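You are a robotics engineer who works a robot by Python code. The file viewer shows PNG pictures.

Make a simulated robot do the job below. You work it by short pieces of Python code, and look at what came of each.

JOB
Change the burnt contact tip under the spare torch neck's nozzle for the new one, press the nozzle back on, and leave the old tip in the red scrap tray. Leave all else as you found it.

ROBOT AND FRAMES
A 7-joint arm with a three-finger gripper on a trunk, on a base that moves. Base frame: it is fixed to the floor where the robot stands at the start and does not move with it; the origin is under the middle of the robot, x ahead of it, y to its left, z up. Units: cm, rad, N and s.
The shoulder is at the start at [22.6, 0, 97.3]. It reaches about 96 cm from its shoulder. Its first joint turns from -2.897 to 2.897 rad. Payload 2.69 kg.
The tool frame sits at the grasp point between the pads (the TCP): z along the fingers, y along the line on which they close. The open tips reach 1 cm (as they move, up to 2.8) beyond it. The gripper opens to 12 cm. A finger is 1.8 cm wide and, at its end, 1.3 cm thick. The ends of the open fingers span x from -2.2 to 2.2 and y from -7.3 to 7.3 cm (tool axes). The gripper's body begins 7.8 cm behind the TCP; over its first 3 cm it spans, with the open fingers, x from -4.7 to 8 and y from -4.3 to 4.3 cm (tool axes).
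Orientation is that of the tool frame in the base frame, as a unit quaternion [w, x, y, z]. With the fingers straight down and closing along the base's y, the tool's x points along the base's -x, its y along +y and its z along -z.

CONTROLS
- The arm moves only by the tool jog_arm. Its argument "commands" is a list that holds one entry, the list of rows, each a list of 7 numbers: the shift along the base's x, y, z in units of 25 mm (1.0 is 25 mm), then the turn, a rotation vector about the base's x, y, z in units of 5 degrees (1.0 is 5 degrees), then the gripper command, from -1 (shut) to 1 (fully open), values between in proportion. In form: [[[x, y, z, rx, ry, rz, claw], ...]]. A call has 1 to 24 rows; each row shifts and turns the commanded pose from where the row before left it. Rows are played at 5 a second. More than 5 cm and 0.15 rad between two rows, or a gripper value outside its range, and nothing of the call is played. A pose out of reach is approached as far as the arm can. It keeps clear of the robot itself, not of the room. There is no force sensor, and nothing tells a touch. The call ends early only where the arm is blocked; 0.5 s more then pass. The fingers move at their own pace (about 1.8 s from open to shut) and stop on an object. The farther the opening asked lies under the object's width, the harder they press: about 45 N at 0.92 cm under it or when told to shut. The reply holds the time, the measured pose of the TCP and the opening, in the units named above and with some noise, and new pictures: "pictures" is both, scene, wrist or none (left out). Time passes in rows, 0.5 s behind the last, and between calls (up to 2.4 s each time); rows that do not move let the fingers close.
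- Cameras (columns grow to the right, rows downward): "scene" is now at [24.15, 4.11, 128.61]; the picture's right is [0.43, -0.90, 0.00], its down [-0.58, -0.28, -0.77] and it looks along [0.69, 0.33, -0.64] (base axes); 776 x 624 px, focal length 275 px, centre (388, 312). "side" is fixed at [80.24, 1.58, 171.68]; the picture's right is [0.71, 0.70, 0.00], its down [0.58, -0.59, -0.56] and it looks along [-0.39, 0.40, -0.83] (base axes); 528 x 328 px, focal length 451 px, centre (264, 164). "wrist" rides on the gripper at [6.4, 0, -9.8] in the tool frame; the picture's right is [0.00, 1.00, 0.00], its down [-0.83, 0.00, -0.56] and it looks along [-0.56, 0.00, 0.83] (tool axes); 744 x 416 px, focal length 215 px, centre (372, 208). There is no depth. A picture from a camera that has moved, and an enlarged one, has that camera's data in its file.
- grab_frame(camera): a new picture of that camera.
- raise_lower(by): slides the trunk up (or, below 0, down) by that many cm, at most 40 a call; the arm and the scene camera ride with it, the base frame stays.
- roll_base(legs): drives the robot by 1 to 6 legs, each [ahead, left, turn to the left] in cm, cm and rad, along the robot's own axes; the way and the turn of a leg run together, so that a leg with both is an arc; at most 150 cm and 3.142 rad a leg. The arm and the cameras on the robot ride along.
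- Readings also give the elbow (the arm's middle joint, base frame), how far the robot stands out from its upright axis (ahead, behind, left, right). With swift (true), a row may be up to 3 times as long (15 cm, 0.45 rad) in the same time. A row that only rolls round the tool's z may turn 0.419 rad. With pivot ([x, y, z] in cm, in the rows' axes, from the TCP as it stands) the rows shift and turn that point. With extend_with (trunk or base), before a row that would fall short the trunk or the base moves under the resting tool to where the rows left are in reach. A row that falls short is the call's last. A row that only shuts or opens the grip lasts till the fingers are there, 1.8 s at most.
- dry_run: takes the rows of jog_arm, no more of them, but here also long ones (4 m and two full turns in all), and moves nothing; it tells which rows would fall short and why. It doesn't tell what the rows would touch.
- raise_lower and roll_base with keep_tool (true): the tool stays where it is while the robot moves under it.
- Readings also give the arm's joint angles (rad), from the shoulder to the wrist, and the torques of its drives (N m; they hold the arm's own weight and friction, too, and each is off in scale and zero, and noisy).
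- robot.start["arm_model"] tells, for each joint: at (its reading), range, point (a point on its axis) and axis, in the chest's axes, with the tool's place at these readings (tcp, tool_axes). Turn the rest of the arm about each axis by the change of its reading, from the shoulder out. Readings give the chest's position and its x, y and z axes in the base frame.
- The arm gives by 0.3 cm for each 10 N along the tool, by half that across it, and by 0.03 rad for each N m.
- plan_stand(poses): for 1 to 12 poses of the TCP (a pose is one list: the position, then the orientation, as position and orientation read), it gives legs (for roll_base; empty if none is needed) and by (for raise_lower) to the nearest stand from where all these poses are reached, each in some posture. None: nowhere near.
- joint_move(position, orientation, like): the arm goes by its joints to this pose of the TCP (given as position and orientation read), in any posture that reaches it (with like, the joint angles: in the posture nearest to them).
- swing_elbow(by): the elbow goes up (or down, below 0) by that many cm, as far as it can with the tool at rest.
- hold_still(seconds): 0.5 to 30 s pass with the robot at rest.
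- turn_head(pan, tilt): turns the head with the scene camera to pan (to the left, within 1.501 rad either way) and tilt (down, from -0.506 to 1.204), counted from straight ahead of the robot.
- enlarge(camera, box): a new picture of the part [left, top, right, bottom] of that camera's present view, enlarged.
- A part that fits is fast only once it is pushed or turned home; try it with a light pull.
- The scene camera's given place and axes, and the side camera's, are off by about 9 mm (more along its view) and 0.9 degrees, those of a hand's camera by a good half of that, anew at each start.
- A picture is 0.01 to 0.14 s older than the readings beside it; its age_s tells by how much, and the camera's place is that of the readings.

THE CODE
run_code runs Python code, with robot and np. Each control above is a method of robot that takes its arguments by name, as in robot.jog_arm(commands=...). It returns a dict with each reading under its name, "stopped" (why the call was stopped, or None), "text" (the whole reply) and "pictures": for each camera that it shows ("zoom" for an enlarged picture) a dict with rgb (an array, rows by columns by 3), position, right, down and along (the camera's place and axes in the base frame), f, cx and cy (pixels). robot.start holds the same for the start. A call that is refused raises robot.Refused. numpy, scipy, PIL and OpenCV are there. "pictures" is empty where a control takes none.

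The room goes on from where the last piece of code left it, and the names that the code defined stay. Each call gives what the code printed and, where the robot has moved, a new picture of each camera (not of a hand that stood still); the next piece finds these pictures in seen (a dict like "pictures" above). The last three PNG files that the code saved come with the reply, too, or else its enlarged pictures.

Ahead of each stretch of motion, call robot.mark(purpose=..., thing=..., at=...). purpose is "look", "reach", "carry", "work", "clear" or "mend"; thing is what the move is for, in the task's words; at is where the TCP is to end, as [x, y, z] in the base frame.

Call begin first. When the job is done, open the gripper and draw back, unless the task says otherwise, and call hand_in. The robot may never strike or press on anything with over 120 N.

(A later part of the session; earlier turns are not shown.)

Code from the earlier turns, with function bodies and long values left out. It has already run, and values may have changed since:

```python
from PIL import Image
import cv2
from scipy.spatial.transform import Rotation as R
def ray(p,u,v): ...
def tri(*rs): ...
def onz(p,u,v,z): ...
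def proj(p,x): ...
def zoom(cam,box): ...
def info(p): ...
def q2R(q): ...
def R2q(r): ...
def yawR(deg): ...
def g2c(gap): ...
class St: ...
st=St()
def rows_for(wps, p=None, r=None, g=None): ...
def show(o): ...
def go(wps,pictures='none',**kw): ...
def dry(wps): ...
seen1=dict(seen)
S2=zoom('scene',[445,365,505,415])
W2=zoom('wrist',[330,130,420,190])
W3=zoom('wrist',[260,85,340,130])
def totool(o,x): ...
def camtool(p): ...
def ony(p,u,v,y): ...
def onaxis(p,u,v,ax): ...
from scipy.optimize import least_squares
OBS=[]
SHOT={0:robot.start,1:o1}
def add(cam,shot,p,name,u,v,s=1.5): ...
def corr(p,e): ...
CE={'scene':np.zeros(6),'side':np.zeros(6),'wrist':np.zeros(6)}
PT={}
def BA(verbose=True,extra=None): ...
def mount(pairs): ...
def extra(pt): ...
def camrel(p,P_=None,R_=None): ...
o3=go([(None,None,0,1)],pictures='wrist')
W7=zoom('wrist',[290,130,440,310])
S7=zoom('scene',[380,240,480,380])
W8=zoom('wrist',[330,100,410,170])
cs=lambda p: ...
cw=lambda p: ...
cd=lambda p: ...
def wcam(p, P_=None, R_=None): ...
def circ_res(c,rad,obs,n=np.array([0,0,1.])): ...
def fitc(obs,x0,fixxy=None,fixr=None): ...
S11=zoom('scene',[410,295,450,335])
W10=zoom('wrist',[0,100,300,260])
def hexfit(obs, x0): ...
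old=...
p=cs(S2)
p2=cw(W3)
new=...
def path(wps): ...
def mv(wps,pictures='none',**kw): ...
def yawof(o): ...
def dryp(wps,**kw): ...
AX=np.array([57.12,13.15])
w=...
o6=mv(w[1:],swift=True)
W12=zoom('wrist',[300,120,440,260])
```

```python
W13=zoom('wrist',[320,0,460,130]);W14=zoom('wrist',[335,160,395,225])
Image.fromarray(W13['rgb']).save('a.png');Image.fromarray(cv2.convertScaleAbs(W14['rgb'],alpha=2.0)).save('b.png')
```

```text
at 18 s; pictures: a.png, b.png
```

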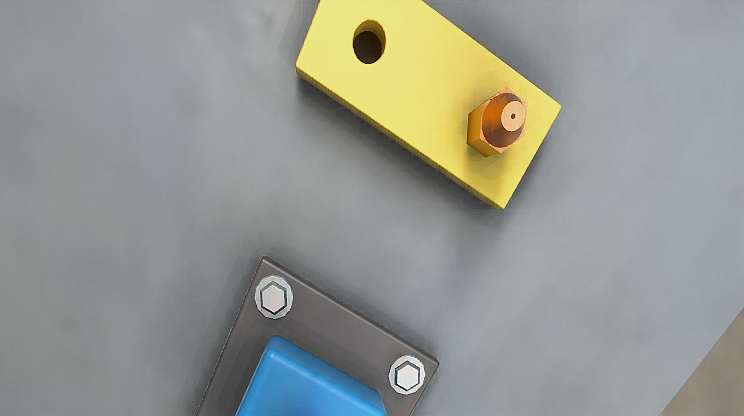

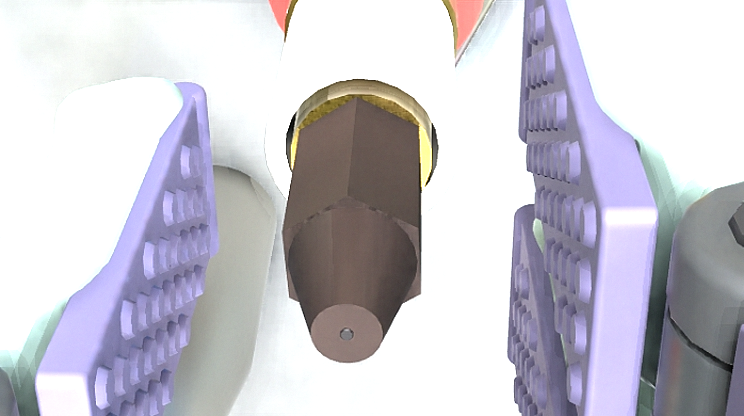

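```python
for n,uv in dict(b1=(407,376),b3=(273,298),hole=(369,42),new=(513.5,116.5),y1=(504,208),y2=(561,106),y3=(295,67)).items(): add('wrist',6,W13,n,*uv)
add('wrist',6,W12,'b4',272,72);add('wrist',6,W14,'oldtop',346.5,333.5)
add('scene',5,S11,'oldtop',398,123)
for n,uv in dict(b1=(383,89),b2=(640,106),b4=(681,276),hole=(231,271),y2=(19,71),y1=(140,80)).items(): add('wrist',5,W10,n,*uv,2)
for n,uv in dict(b3=(235,222),b4=(492,240)).items(): add('wrist',4,W8,n,*uv,2)
for n,uv in {('H',.9,-1,'tip'):(280,157),('H',-.9,-1,'tip'):(285,216),('H',-.9,-1,'root'):(239,382),('H',.9,-1,'root'):(223,291),('H',2.2,1,'tip'):(430,97),('H',.4,1,'tip'):(426,182),('H',-.4,1,'tip'):(423,215),('H',-2.2,1,'tip'):(420,280),('H',2.2,1,'root'):(464,215),('H',.4,1,'root'):(455,320)}.items(): add('wrist',6,W12,n,*uv,3)
CMD={0:(np.array([39.9,29.9,100.0]),0),1:(np.array([57.2,12.6,107.5]),0),2:(np.array([57.13,13.18,98.2]),0),4:(np.array([57.13,13.18,108]),0),5:(np.array([57.1,23,90.1]),0),6:(st.p.copy(),st.yaw)}
a=np.radians(33.83)
NOM=dict(position=np.array([6.4,0,-9.8]),right=np.array([0,1.,0]),along=np.array([-np.sin(a),0,np.cos(a)]),down=np.array([-np.cos(a),0,-np.sin(a)]))
GIV=dict(position=np.array([6.41,.06,-9.81]),right=np.array([.005,1,-.001]),along=np.array([-.5567,.0037,.8307]));GIV['down']=np.cross(GIV['along'],GIV['right'])
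GIV=corr(GIV,np.zeros(6))
TP={};OFF=np.zeros(3)
def place(p,P_,R_,e):
    m=corr(GIV,e);q=dict(p);q['position']=P_+R_.apply(m['position'])
    for k in('right','down','along'): q[k]=R_.apply(m[k])
    return q
def BA2(verbose=True):
    global OFF,HZ
    names=sorted({o[3] for o in OBS if isinstance(o[3],str)})
    hz=sorted({(o[3][3],round(SHOT[o[1]]['finger_gap'])) for o in OBS if not isinstance(o[3],str)})
    shots=sorted({o[1] for o in OBS if o[0]=='wrist'})
    wp={o[1]:o[2] for o in OBS if o[0]=='wrist'}
    x0=[np.concatenate([CE[c] for c in CE])]
    for n in names: x0.append(PT[n] if n in PT else tri(*[ray(o[2],o[4],o[5]) for o in OBS if o[3]==n])[0])
    x0+=[[2.5 if h[0]=='tip' else -2 for h in hz],np.zeros(6*len(shots)),np.zeros(3),[0.]]
    x0=np.concatenate(x0)
    def un(x):
        ce={c:x[6*i:6*i+6] for i,c in enumerate(CE)};k=18
        pt={n:x[k+3*i:k+3*i+3] for i,n in enumerate(names)};k+=3*len(names)
        h={n:x[k+i] for i,n in enumerate(hz)};k+=len(hz)
        se={s:x[k+6*i:k+6*i+6] for i,s in enumerate(shots)}
        return ce,pt,h,se,x[-4:-1],x[-1]
    def poses(se): return {s:(CMD[s][0]+se[s][:3],R.from_rotvec(se[s][3:])*yawR(CMD[s][1])) for s in shots}
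    def res(x,det=False):
        ce,pt,h,se,off,dg=un(x);r=[];tp=poses(se);cache={}
        for cam,s,p,n,u,v,sg in OBS:
            key=(cam,s,p['f'],p['cx'],p['cy'])
            if key not in cache:
                if cam=='wrist': cache[key]=place(p,*tp[s],ce[cam])
                elif cam=='scene': cache[key]=corr(dict(p,position=np.array([24.14,4.12,128.7])),ce[cam])
                else: cache[key]=corr(p,ce[cam])
            if isinstance(n,str): X=pt[n]
            else:
                g=SHOT[s]['finger_gap'];X=tp[s][0]+tp[s][1].apply([n[1],n[2]*(g/2+dg),h[(n[3],round(g))]])
            r+=list((proj(cache[key],X)-[u,v])/sg)
        if det: return np.array(r).reshape(-1,2)
        for c in ce:
            k=.6 if c=='wrist' else 1
            r+=list(ce[c][:3]/(np.array([.45,.45,.7])*k))+list(ce[c][3:]/(.011*k))
        for s in se:
            r+=list((se[s][:3]-off)/.04)+list(se[s][3:]/.003)
            o=SHOT[s];r+=list((tp[s][0]-o['position'])/.1)+list((tp[s][1]*q2R(o['orientation']).inv()).as_rotvec()/.003)
        r+=list(off/.02)+[dg/.1]+extra(pt)
        return np.array(r)
    sol=least_squares(res,x0,loss='soft_l1',f_scale=2)
    ce,pt,h,se,OFF,dg=un(sol.x);CE.update(ce);PT.update(pt);TP.update(poses(se));HZ=h
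    cov=np.linalg.inv(sol.jac.T@sol.jac);sd=un(np.sqrt(np.diag(cov)))
    if verbose:
        for c in ce: print(c,ce[c],sd[0][c])
        for n in pt: print(n,pt[n],sd[1][n])
        for s in se: print('shot',s,se[s])
        print({k:round(float(v),2) for k,v in h.items()},dg,OFF)
        for o,r_ in zip(OBS,res(sol.x,True)):
            if np.abs(r_).max()>2: print('  big',o[0],o[1],o[3],r_)
BA2()
def wcam(p,P_=None,R_=None): return place(p,st.p if P_ is None else np.array(P_),st.r if R_ is None else R_,CE['wrist'])
def tcam(p): return place(p,np.zeros(3),R.identity(),CE['wrist'])
cs=lambda p:corr(dict(p,position=np.array([24.14,4.12,128.7])),CE['scene'])
print('old top in tool',TP[6][1].inv().apply(PT['oldtop']-TP[6][0]))
p=wcam(W14,*TP[6]);q=cs(S11)
old=[(q,-1,1,318,209),(q,0,1,357,247),(q,1,1,428,248),(q,2,1,455,211),(q,-1,0,300,362),(q,0,0,340,400),(q,1,0,408,401),(q,0,2,398,123),(p,0,2,346.5,333.5),(p,2,0,357,97),(p,3,0,299,131),(p,1,0,418,127),(p,2,1,347,196),(p,3,1,283,235),(p,1,1,420,231),(p,4,1,289,297),(p,0,1,420,293)]
print(hexfit(old,[57.1,13.15,99.3,101.4,102.6,.7,174]))
```

```text
scene [-0.46   0.04  -0.078  0.008 -0.    -0.012] [0.151 0.26  0.246 0.004 0.003 0.002]
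side [ 0.158 -0.618 -0.058  0.007  0.001 -0.004] [0.314 0.355 0.585 0.004 0.005 0.008]
wrist [ 0.491 -0.079  0.199  0.006 -0.004 -0.004] [0.027 0.162 0.245 0.002 0.002 0.002]
b1 [54.216 10.245 86.209] [0.045 0.044 0.309]
b2 [54.592 16.493 86.205] [0.044 0.042 0.309]
b3 [59.463  9.934 86.203] [0.048 0.045 0.309]
b4 [59.832 16.161 86.197] [0.049 0.045 0.309]
hole [59.448  2.951 86.442] [0.055 0.056 0.309]
new [55.425  3.214 89.636] [0.05  0.051 0.303]
oldtop [ 57.059  13.201 102.743] [0.034 0.032 0.291]
top [ 57.06   13.199 102.785] [0.036 0.032 0.291]
y1 [53.92   4.692 86.442] [0.05  0.05  0.308]
y2 [53.755  1.907 86.437] [0.054 0.056 0.308]
y3 [61.11   4.253 86.439] [0.057 0.055 0.309]
y4 [60.954  1.476 86.443] [0.064 0.062 0.309]
shot 0 [-0.008 -0.028  0.013 -0.002 -0.001 -0.001]
shot 1 [-0.017 -0.016 -0.021  0.001 -0.001  0.002]
shot 2 [-0.024 -0.041  0.036  0.001  0.001 -0.002]
shot 4 [ 0.015 -0.057  0.008 -0.001 -0.001 -0.001]
shot 5 [ 0.016  0.007  0.009  0.    -0.002 -0.002]
shot 6 [-0.047 -0.059 -0.028  0.002  0.002  0.002]
{('root', 3): -2.17, ('root', 4): -2.17, ('root', 8): -2.69, ('tip', 3): 2.6, ('tip', 4): 2.58, ('tip', 8): 2.09} 0.13554393404823692 [-0.006 -0.02   0.002]
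  big scene 1 oldtop [-0.029 -3.514]
  big wrist 2 oldtop [0.056 2.018]
  big scene 5 oldtop [-0.503  4.836]
  big wrist 6 ('H', 0.9, -1, 'tip') [-2.074 -0.586]
  big wrist 6 ('H', -0.9, -1, 'tip') [-1.465  4.777]
old top in tool [-0.106 -0.031 -0.22 ]
(array([ 57.072,  13.188,  99.696, 101.711, 102.807,   0.687, 175.705]), np.float64(0.011))
at 18 s; pictures: none, as the robot has not moved
```

```python
AX=np.array([57.08,13.21])
o=mv([([*AX,102.55],-244.5,2.2,1),(None,None,0,1)])
W15=zoom('wrist',[335,150,395,225])
robot.mark(purpose='work',thing='burnt contact tip',at=[*map(float,AX),102.55])
o7=mv([(None,-234.5,0,2),(None,-219.5,0,1),(None,44.5,0,12),(None,55.5,0,1)])
W16=zoom('wrist',[335,150,395,225]);S16=zoom('scene',[405,290,455,345])
```

```text
t 18.8 pos [57.08, 13.15, 102.39] q [-0.001, 0.846, -0.533, 0.0] gap 1.01 stopped None
  j [0.808, 2.077, -1.082, 1.936, -0.911, 1.778, 2.456] tq [0.19, 12.21, 9.49, -3.73, 0.93, 0.58, -0.07] elbow [46.17, -19.96, 116.34] chest [12.59, 0.04, 97.4]
  yaw meas [   0.1    -0.06 -244.42] cmd -244.5 [ 57.08  13.21 102.55]
t 22.4 pos [57.17, 13.05, 102.51] q [0.001, -0.464, 0.886, 0.0] gap 1.0 stopped None
  j [0.693, 1.908, -0.983, 1.93, -1.014, 1.953, -2.66] tq [0.24, 13.94, 7.84, -2.28, 1.15, 1.0, 0.03] elbow [50.0, -18.94, 110.89] chest [12.63, 0.0, 97.13]
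  yaw meas [ 0.05 -0.1  55.28] cmd 55.5 [ 57.08  13.21 102.55]
at 22 s; pictures: scene, wrist, side, 069_zoom.png, 071_zoom.png, 072_zoom.png
```

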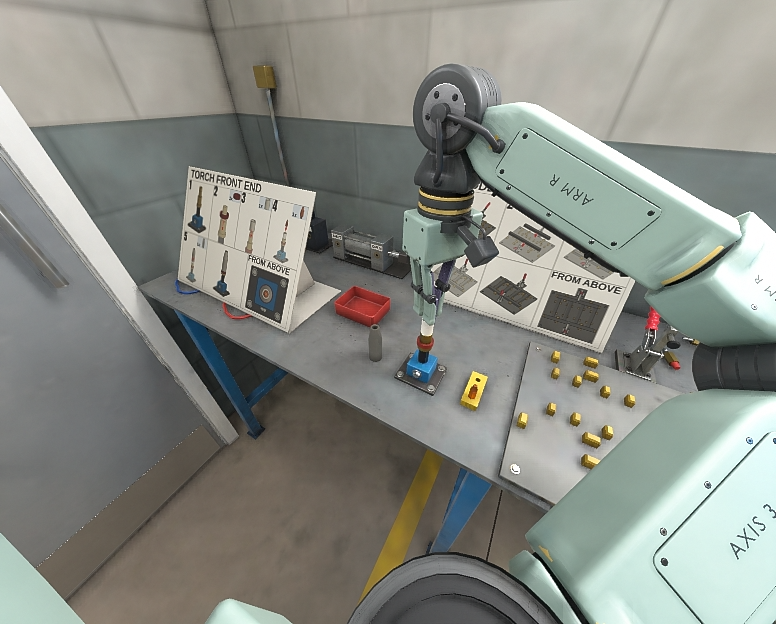

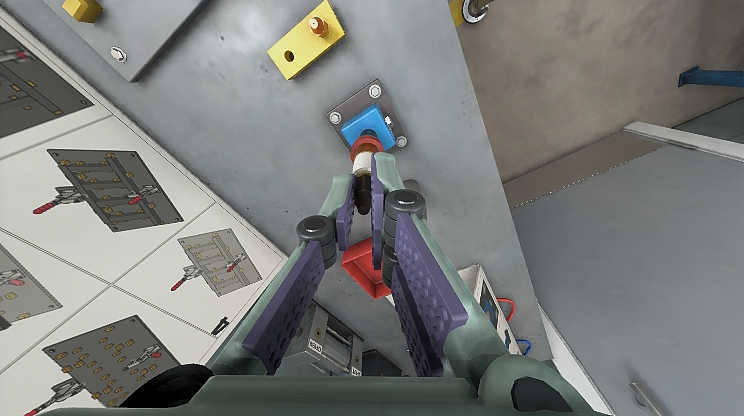

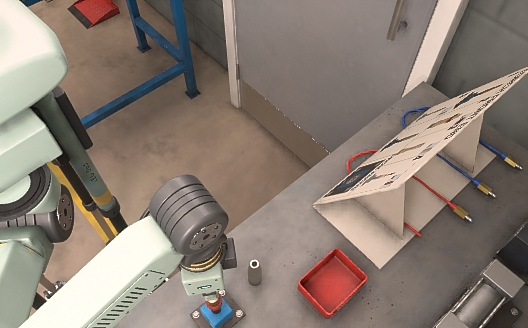

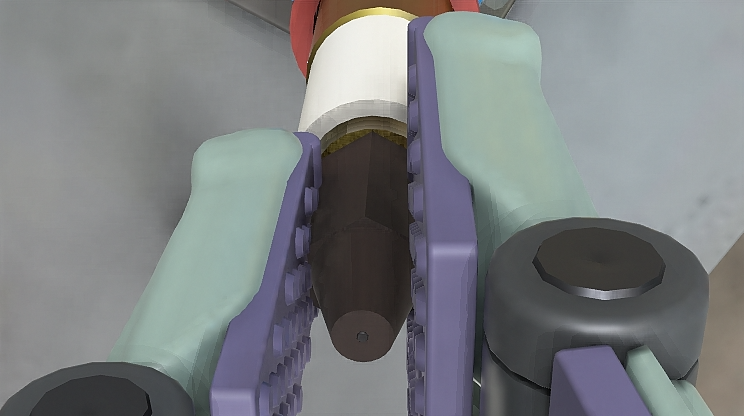

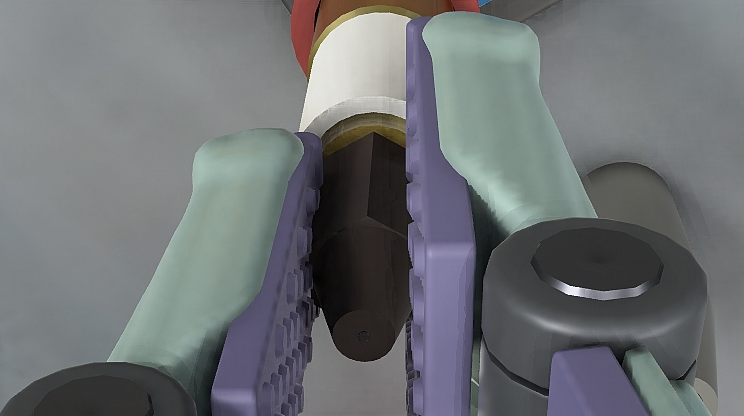

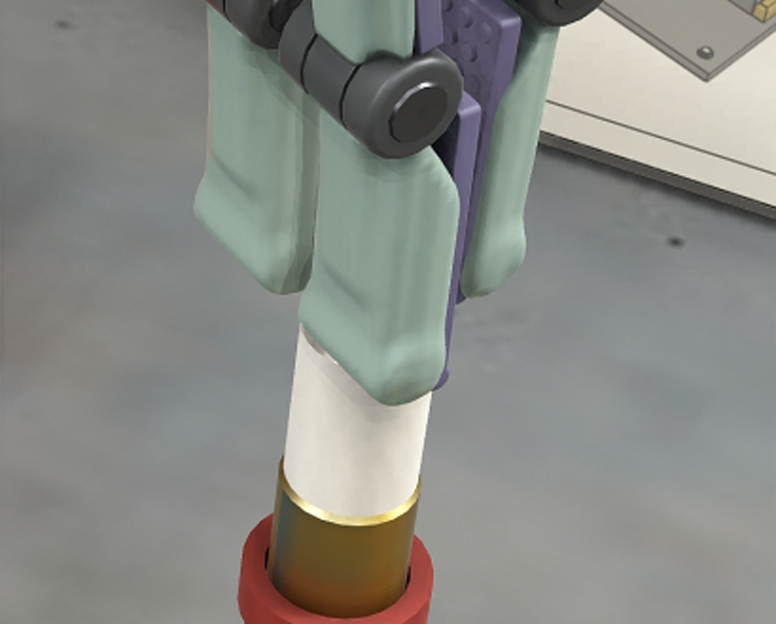

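```python
AM=robot.start['arm_model']
def fk(o):
    q=np.array(o['joint angles'])-np.array(AM['at']);Rm=R.identity();t=np.zeros(3);ps=[];axs=[]
    for i in range(7):
        p=np.array(AM['point'][i]);a=np.array(AM['axis'][i]);a=a/np.linalg.norm(a)
        ps.append(Rm.apply(p)+t);axs.append(Rm.apply(a))
        Ri=R.from_rotvec(a*q[i]);t=t+Rm.apply(p-Ri.apply(p));Rm=Rm*Ri
    return Rm.apply(AM['tcp'])+t,np.array(ps),np.array(axs)
def jac(o,dz=-2):
    tcp,ps,axs=fk(o);return np.cross(axs,(tcp+[0,0,dz]-ps)/100)
def latF(o,base=(0.27,0.0)):
    J=jac(o)[4:6,:2];return np.linalg.solve(J,np.array(o['joint torques'][4:6])-base)
for n,oo in [('nozzle grip',o3),('free',o6),('tip grip',o),('after stroke',o7)]: print(n,fk(oo)[0]+[12.6,0,97.35],'force by the hand',latF(oo))
print(jac(o7))
```

```text
nozzle grip [57.142 13.053 98.131] force by the hand [-0.191 -0.528]
free [ 57.076  12.978 102.356] force by the hand [-0.184 -0.075]
tip grip [ 57.097  13.137 102.403] force by the hand [-3.107 -1.574]
after stroke [ 57.069  13.068 102.755] force by the hand [-4.158 -3.438]
[[ 0.131 -0.345  0.   ]
 [-0.026  0.022  0.182]
 [-0.064  0.089  0.303]
 [-0.226 -0.004 -0.164]
 [-0.235  0.029 -0.001]
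 [-0.031 -0.254 -0.   ]
 [-0.     0.    -0.   ]]
at 22 s; pictures: none, as the robot has not moved
```

```python
AX=np.array([57.13,13.24])
def unscrew(z):
    mv([(None,None,2.4,1),([*AX,z],48,2.4,1),(None,-232,2.4,12),(None,-244.5,2.4,1),(None,None,0,1)])
    a=zoom('wrist',[335,150,395,225])
    o=mv([([*AX,z+.3],-236.5,0,1),(None,44.5,0,12),(None,55.5,0,1)]);print(latF(o))
    b=zoom('wrist',[335,150,395,225])
    return o,a,b
o8,W17,W18=unscrew(102.65)
```

```text
t 27.1 pos [57.11, 13.27, 102.67] q [-0.001, 0.846, -0.534, 0.001] gap 1.03 stopped None
  j [0.801, 2.072, -1.077, 1.934, -0.916, 1.789, 2.461] tq [0.54, 10.99, 8.48, -3.48, 0.69, 0.53, -0.07] elbow [46.05, -20.08, 116.01] chest [12.61, 0.02, 97.38]
  yaw meas [   0.04   -0.16 -244.52] cmd -244.5 [ 57.13  13.24 102.65]
t 30.3 pos [57.07, 13.06, 102.7] q [-0.002, -0.466, 0.885, -0.001] gap 0.98 stopped None
  j [0.674, 1.885, -0.972, 1.927, -1.025, 1.979, -2.648] tq [0.4, 14.41, 10.57, -3.66, 0.13, 0.09, -0.02] elbow [50.7, -18.95, 110.41] chest [12.61, 0.02, 97.34]
  yaw meas [-0.21  0.15 55.54] cmd 55.5 [ 57.13  13.24 102.95]
[ 0.557 -0.413]
at 30 s; pictures: scene, wrist, side, 075_zoom.png, 077_zoom.png
```

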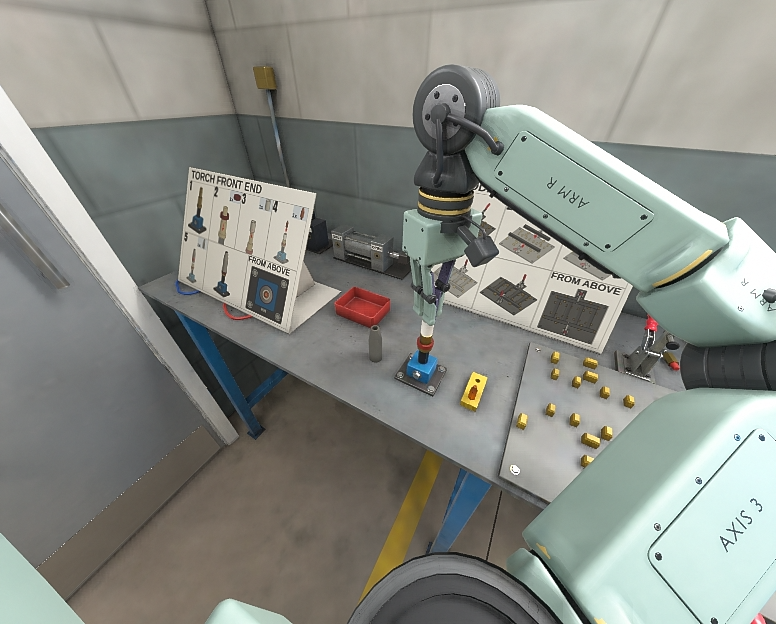

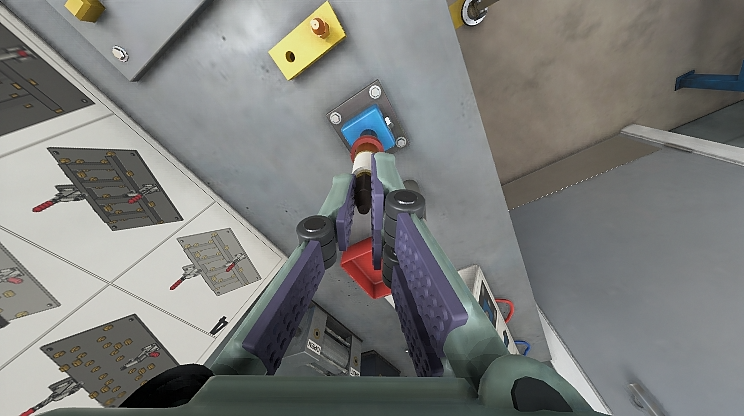

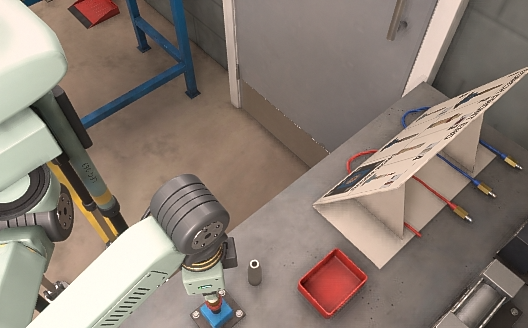

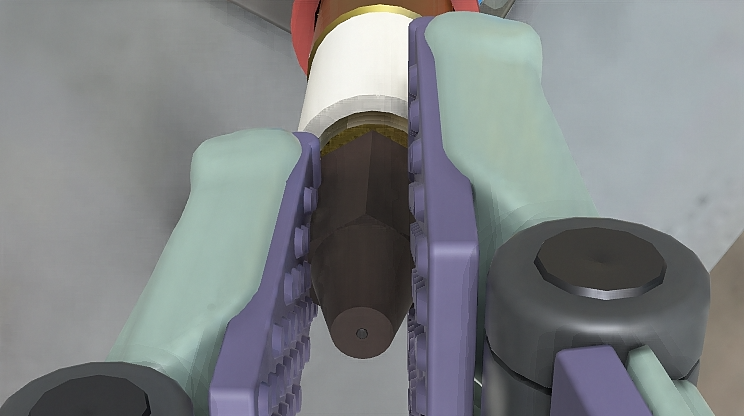

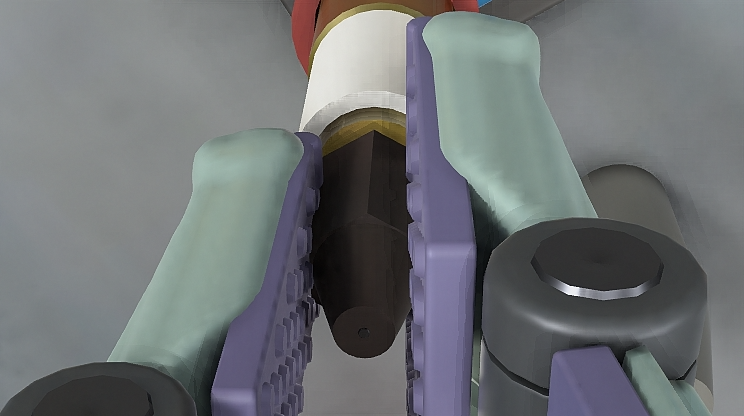

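```python
o9,W19,W20=unscrew(102.75)
```

```text
t 35.6 pos [57.0, 13.22, 102.67] q [0.0, 0.846, -0.533, 0.0] gap 1.04 stopped None
  j [0.787, 2.053, -1.066, 1.927, -0.927, 1.813, 2.471] tq [1.3, 11.99, 8.83, -3.54, 0.25, 0.53, -0.01] elbow [46.78, -19.79, 115.65] chest [12.6, 0.04, 97.33]
  yaw meas [   0.      0.   -244.42] cmd -244.5 [ 57.13  13.24 102.75]
t 38.7 pos [57.25, 13.19, 102.82] q [-0.001, -0.468, 0.884, -0.001] gap 1.01 stopped None
  j [0.698, 1.922, -0.993, 1.923, -1.002, 1.944, -2.676] tq [0.71, 14.3, 10.47, -4.72, -0.05, -0.01, -0.05] elbow [49.79, -19.2, 111.65] chest [12.62, 0.01, 97.25]
  yaw meas [-0.15  0.05 55.79] cmd 55.5 [ 57.13  13.24 103.05]
[ 1.339 -0.136]
at 39 s; pictures: scene, wrist, side, 080_zoom.png, 082_zoom.png
```

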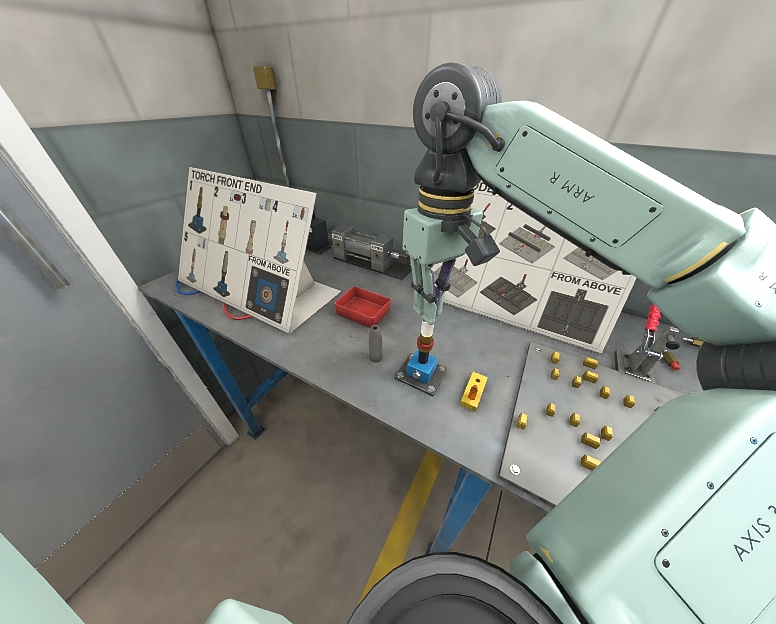

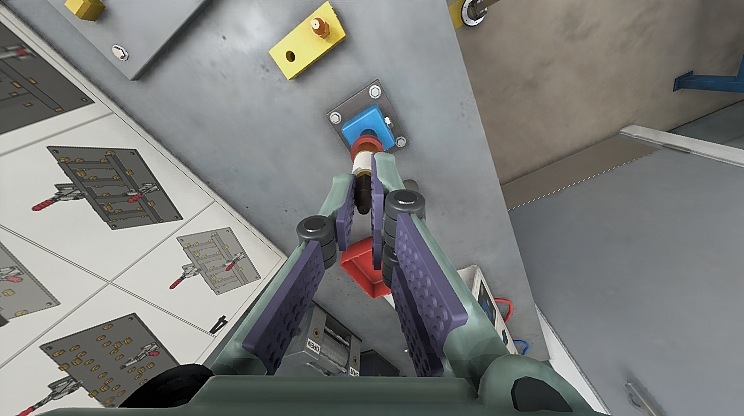

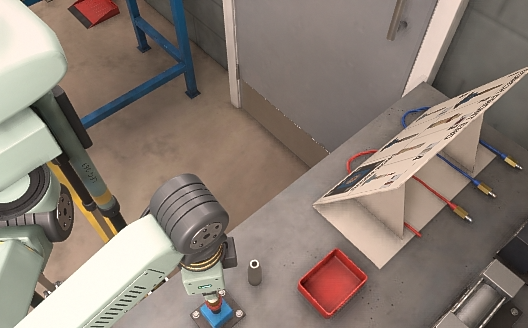

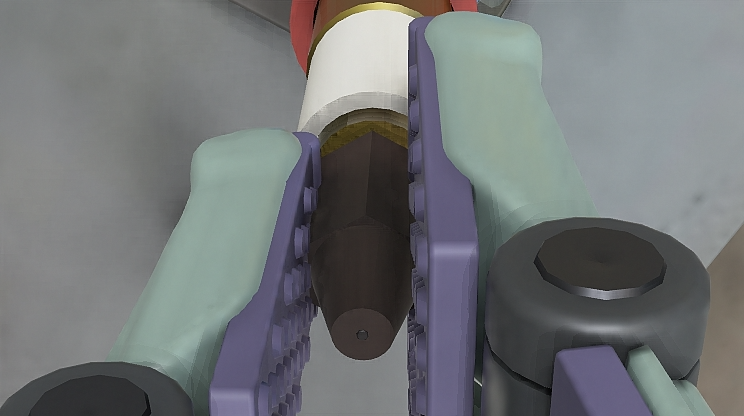

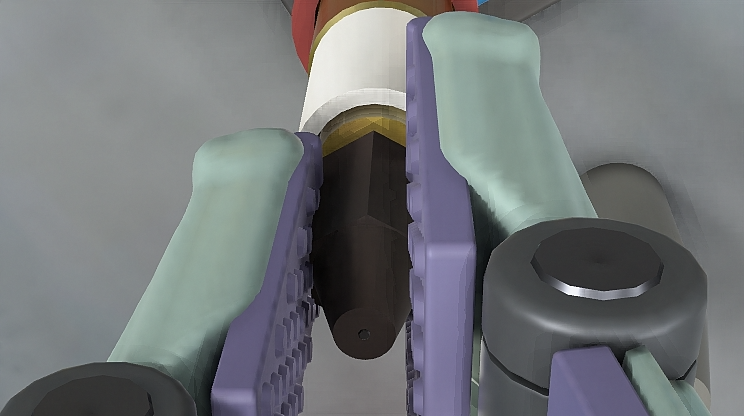

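```python
def edge(p):
    g=p['rgb'][40:135,366:380,2].astype(float).mean(1);d=-np.diff(g);i=int(np.argmax(d));w_=d[i-2:i+3].clip(0)
    return round(40+i+.5+float((w_*np.arange(-2,3)).sum()/w_.sum()),1)
print([edge(p) for p in (W15,W16,W17,W18,W19,W20)])
o10,W21,W22=unscrew(102.86);print(edge(W21),edge(W22))
```

```text
[115.5, 112.1, 110.5, 106.5, 107.5, 103.7]
t 43.5 pos [57.08, 13.22, 102.77] q [-0.001, 0.847, -0.531, -0.001] gap 1.04 stopped None
  j [0.794, 2.065, -1.07, 1.925, -0.916, 1.801, 2.457] tq [0.39, 11.55, 8.58, -3.71, 0.5, 0.66, 0.06] elbow [46.56, -19.87, 115.73] chest [12.62, 0.02, 97.29]
  yaw meas [   0.16    0.04 -244.17] cmd -244.5 [ 57.13  13.24 102.86]
t 46.7 pos [57.1, 13.07, 102.88] q [-0.001, -0.468, 0.883, -0.001] gap 1.01 stopped None
  j [0.67, 1.881, -0.967, 1.923, -1.028, 1.988, -2.649] tq [0.19, 15.03, 10.24, -3.66, 0.18, 0.33, -0.05] elbow [50.67, -18.55, 110.39] chest [12.59, 0.02, 97.37]
  yaw meas [-0.15  0.05 55.85] cmd 55.5 [ 57.13  13.24 103.16]
[ 0.249 -1.325]
103.6 100.0
at 47 s; pictures: scene, wrist, side, 085_zoom.png, 087_zoom.png
```

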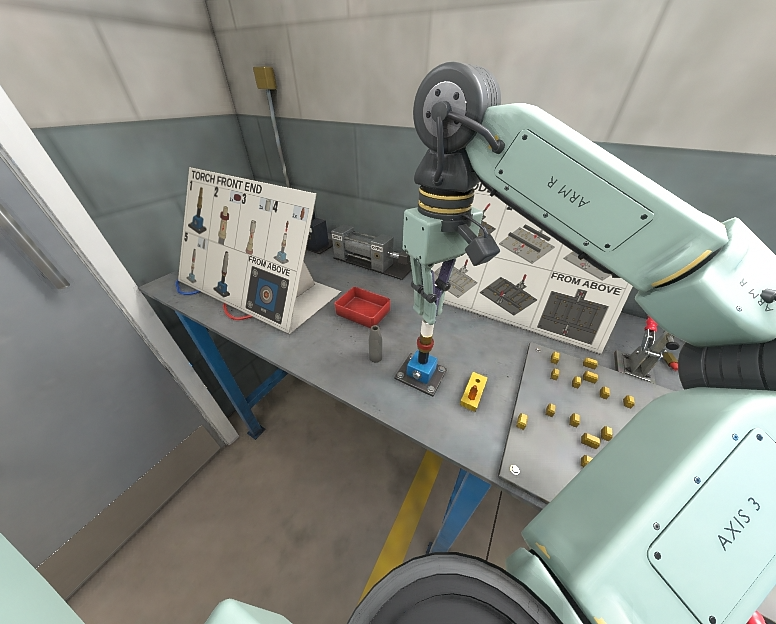

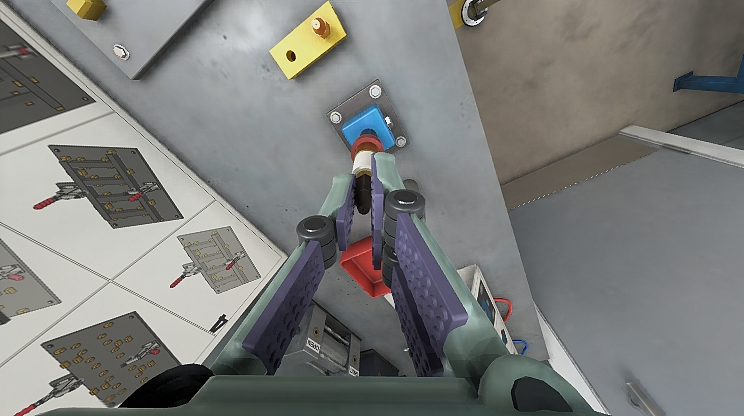

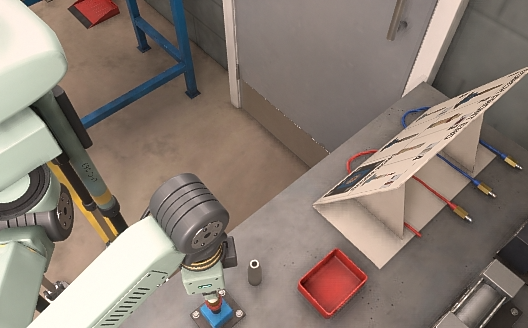

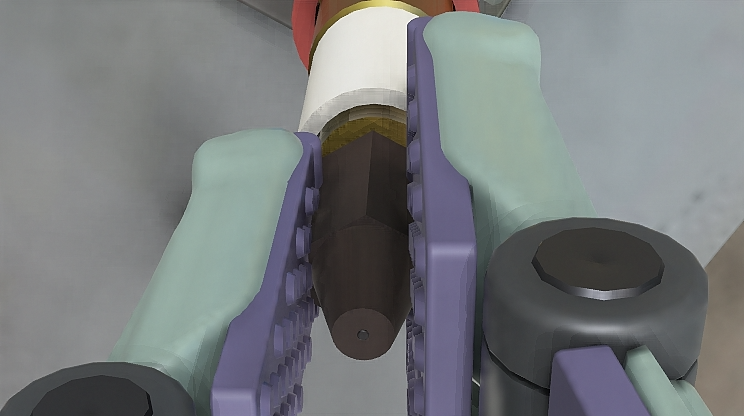

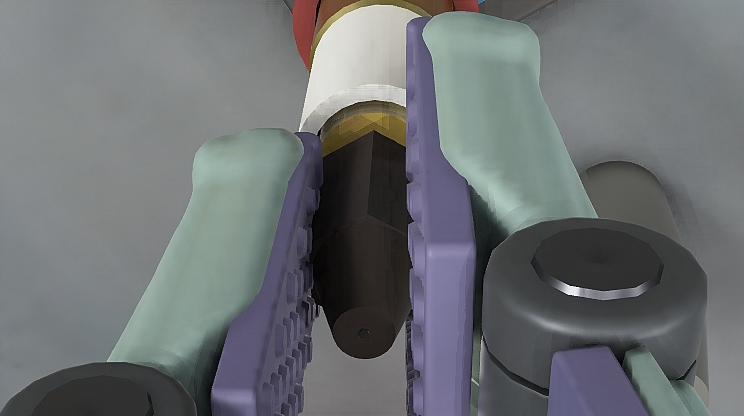

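```python
NS=4
for k in range(3):
    o11,Wa,Wb=unscrew(102.55+.104*NS);NS+=1;d=edge(Wa)-edge(Wb);print('stroke',NS,edge(Wa),edge(Wb),d)
    if d>5.5 or d<2.2 or o11['stopped']: break
S17=zoom('scene',[405,290,455,345])
```

```text
t 51.7 pos [57.09, 13.08, 102.99] q [-0.002, 0.847, -0.532, 0.0] gap 1.07 stopped None
  j [0.784, 2.049, -1.059, 1.923, -0.927, 1.819, 2.473] tq [0.31, 12.82, 8.8, -3.67, 0.45, 0.36, -0.05] elbow [46.74, -19.9, 115.46] chest [12.58, 0.01, 97.33]
  yaw meas [   0.19   -0.12 -244.27] cmd -244.5 [ 57.13   13.24  102.966]
t 54.9 pos [57.07, 13.07, 103.3] q [0.001, -0.469, 0.883, 0.001] gap 1.0 stopped None
  j [0.691, 1.918, -0.977, 1.915, -1.005, 1.96, -2.674] tq [-0.33, 13.3, 9.06, -3.61, 0.31, 0.17, -0.08] elbow [50.17, -18.57, 111.35] chest [12.65, -0.04, 97.31]
  yaw meas [ 0.15 -0.05 55.95] cmd 55.5 [ 57.13   13.24  103.266]
[-0.251 -0.639]
stroke 5 100.2 87.1 13.100000000000009
at 55 s; pictures: scene, wrist, side, 090_zoom.png, 092_zoom.png, 093_zoom.png
```

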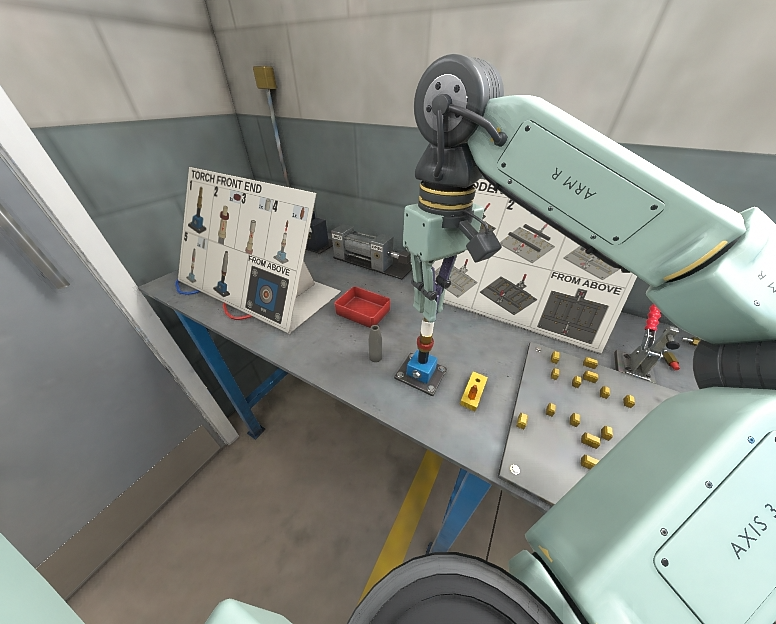

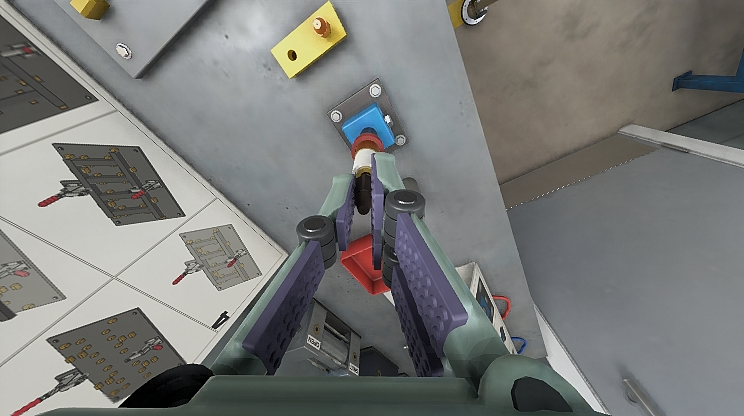

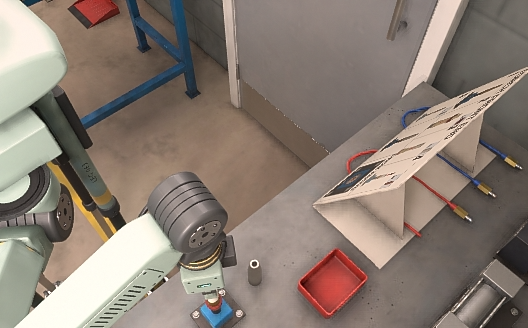

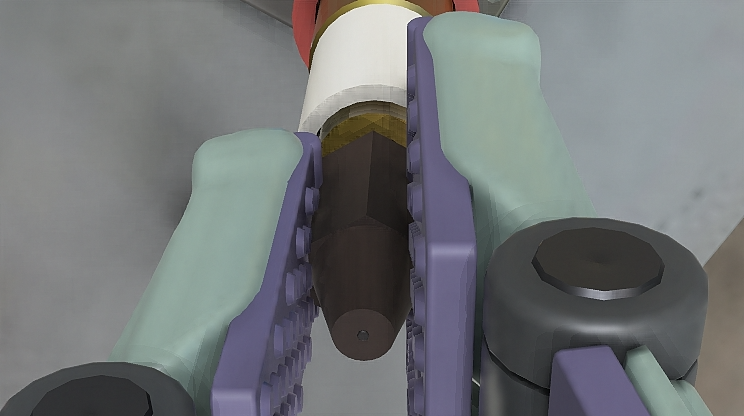

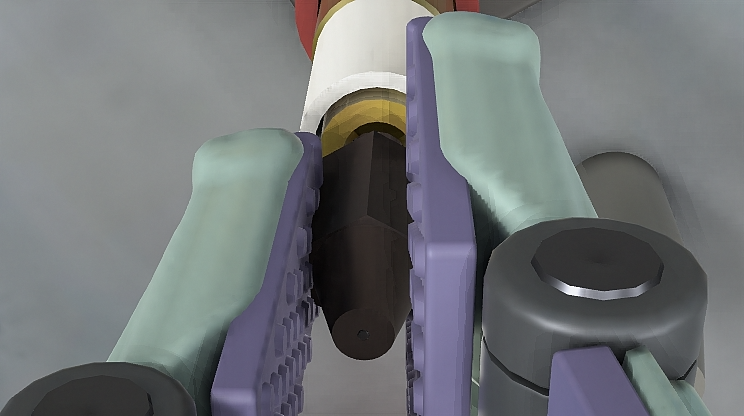

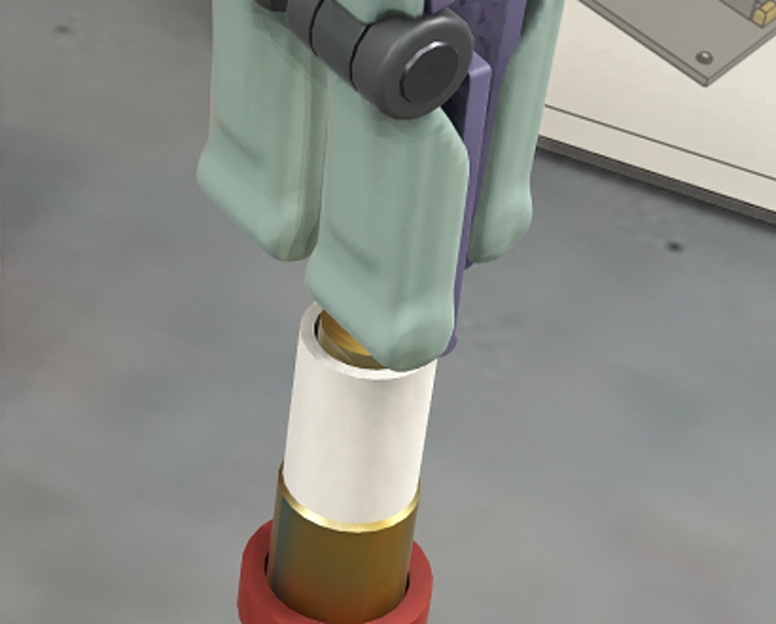

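```python
REF=Wb;REFz=st.p[2]
w7=wcam(W7,*TP[4]);s7=cs(S7)
for a,b in [((131,349),(591,85)),((211,263),(572,212)),((53,210),(744,216))]: print('tray rim',tri(ray(s7,*a),ray(w7,*b)))
P1=seen1
sc=cs(P1['scene']);sd=cd(P1['side']);wr=wcam(P1['wrist'],*TP[1])
for uv in [(299,287),(336,249),(368,277),(329,318)]: print('rim side',onz(sd,*uv,88.1))
print('card bottom',tri(ray(sc,291,333),ray(sd,314,207),ray(wr,607,98)))
print('card top',tri(ray(sc,317,193),ray(sd,404,185)))
print('sheet corner',tri(ray(sc,341,290),ray(sd,380,268),ray(wr,534,216)))
print('ladder bottom-left',tri(ray(sc,418,292),ray(wr,422,250)),'top-left',onaxis(sc,453,176,np.array([85,27])))
```

```text
tray rim (array([61.854, 25.812, 90.773]), [0.58, 0.58])
tray rim (array([73.29 , 27.554, 87.773]), [0.15, 0.15])
tray rim (array([70.707, 36.623, 90.875]), [0.73, 0.73])
rim side [64.744 27.227 88.1  ]
rim side [64.775 38.164 88.1  ]
rim side [72.844 38.049 88.1  ]
rim side [72.525 26.818 88.1  ]
card bottom (array([54.421, 43.491, 85.564]), [0.18, 0.21, 0.35])
card top (array([ 69.943,  43.356, 111.812]), [0.38, 0.38])
sheet corner (array([73.17 , 42.285, 85.752]), [0.18, 0.05, 0.16])
ladder bottom-left (array([80.477, 22.997, 86.857]), [0.09, 0.09]) top-left [ 86.74   19.896 113.92 ]
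at 55 s; pictures: none, as the robot has not moved
```

```python
robot.mark(purpose='carry',thing='burnt contact tip',at=[68.6,32.0,89.7])
o12=mv([([*AX,104.3],None,0,2),([*AX,105.6],None,0,1),([59.5,16,105.6],None,0,2),([65.5,26,101],None,0,4),([68.6,32,94],56.2,0,4),([68.6,32,90.5],None,0,2),([68.6,32,89.7],None,0,2)])
W23=zoom('wrist',[335,150,395,225]);S18=zoom('scene',[330,275,400,335]);D18=zoom('side',[290,235,380,325])
```

```text
t 58.7 pos [68.49, 31.89, 89.65] q [-0.001, -0.472, 0.882, 0.0] gap 1.0 stopped None
  j [0.155, 1.817, -1.431, 1.473, -1.335, 1.731, -2.77] tq [0.55, 19.93, 11.02, -0.53, 0.28, 0.06, -0.03] elbow [57.58, -1.96, 106.64] chest [12.48, -0.13, 97.49]
  yaw meas [-0.05  0.1  56.31] cmd 56.2 [68.6 32.  89.7]
at 59 s; pictures: scene, wrist, side, 096_zoom.png, 097_zoom.png, 098_zoom.png
```

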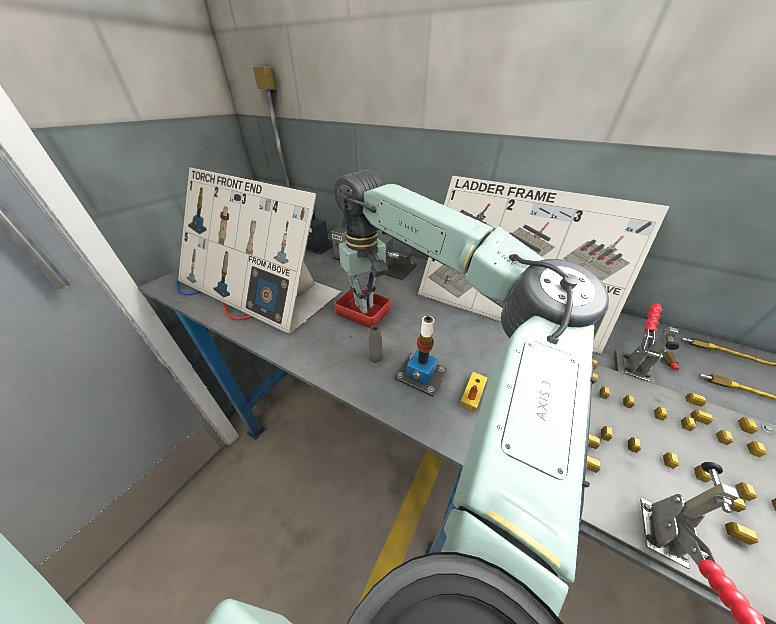

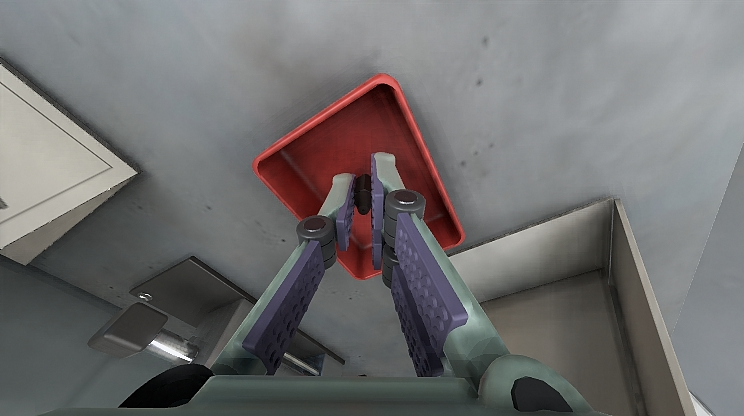

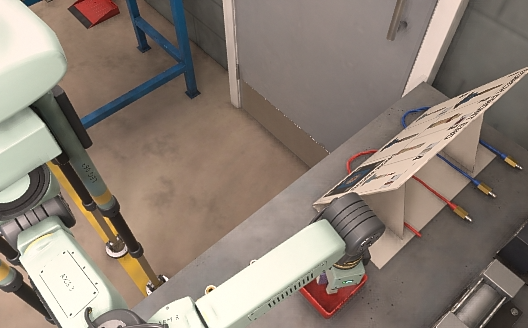

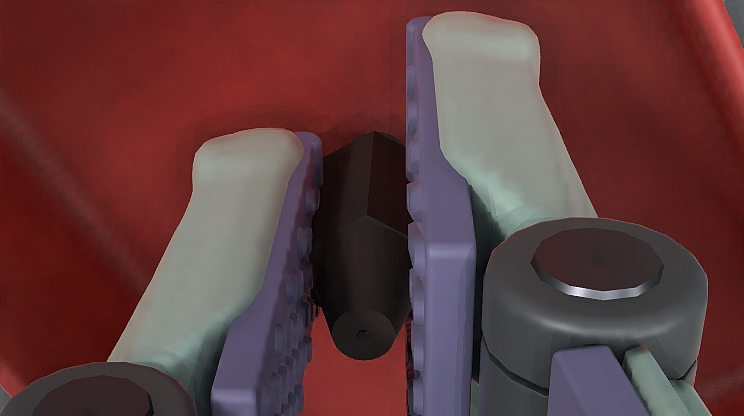

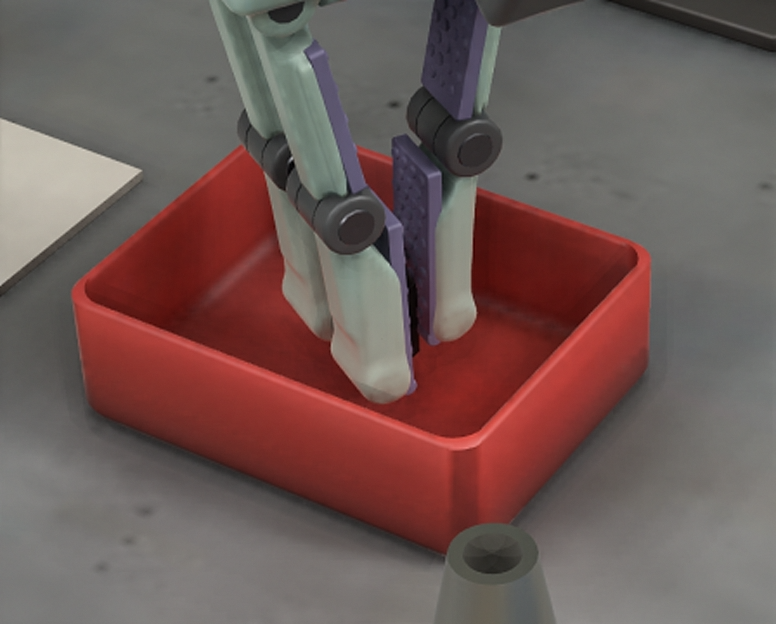

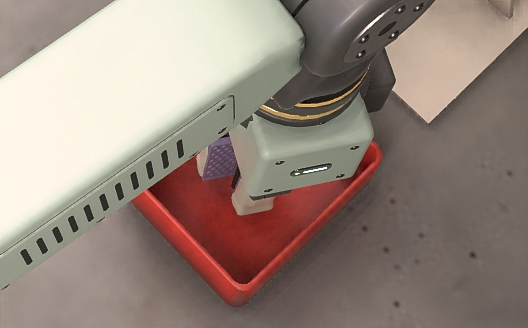

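```python
S19=zoom('scene',[410,305,446,341])
robot.mark(purpose='clear',thing='burnt contact tip',at=[68.6,32.0,94])
mv([(None,None,3.0,1)])
NT=np.array([55.49,3.25])
robot.mark(purpose='reach',thing='new contact tip',at=[*map(float,NT),89.35])
o13=mv([([68.6,31.7,94],None,3,2),([68,26,98.5],None,3,2),([66.5,13,100],None,3,4),([61,5,98.5],None,3,3),([56.2,3.4,96],None,3,2),([*NT,93.5],None,3,2),([*NT,90.2],None,3,3),([*NT,89.35],None,3,2)])
W24=zoom('wrist',[335,150,395,225]);S20=zoom('scene',[335,280,395,330]);S21=zoom('scene',[440,345,510,415])
Image.fromarray(S19['rgb']).save('a.png');Image.fromarray(S20['rgb']).save('b.png');Image.fromarray(W24['rgb']).save('c.png')
```

```text
t 59.5 pos [68.49, 31.88, 89.65] q [0.0, -0.474, 0.88, -0.001] gap 3.0 stopped None
  j [0.155, 1.817, -1.431, 1.473, -1.337, 1.731, -2.775] tq [0.2, 20.03, 10.88, -1.0, 0.37, 0.09, -0.04] elbow [57.49, -1.72, 106.43] chest [12.48, -0.13, 97.49]
  yaw meas [-0.1  -0.05 56.62] cmd 56.2 [68.6 32.  89.7]
t 63.8 pos [55.36, 3.01, 89.25] q [0.0, -0.474, 0.88, -0.001] gap 3.0 stopped None
  j [1.075, 1.737, -1.152, 2.278, -1.166, 1.772, -2.85] tq [-0.01, 13.26, 9.5, -2.15, 0.27, 0.03, -0.03] elbow [42.4, -29.37, 104.28] chest [12.69, 0.06, 97.15]
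  yaw meas [-0.1  -0.05 56.62] cmd 56.2 [55.49  3.25 89.35]
at 64 s; pictures: scene, wrist, side, a.png, b.png, c.png
```

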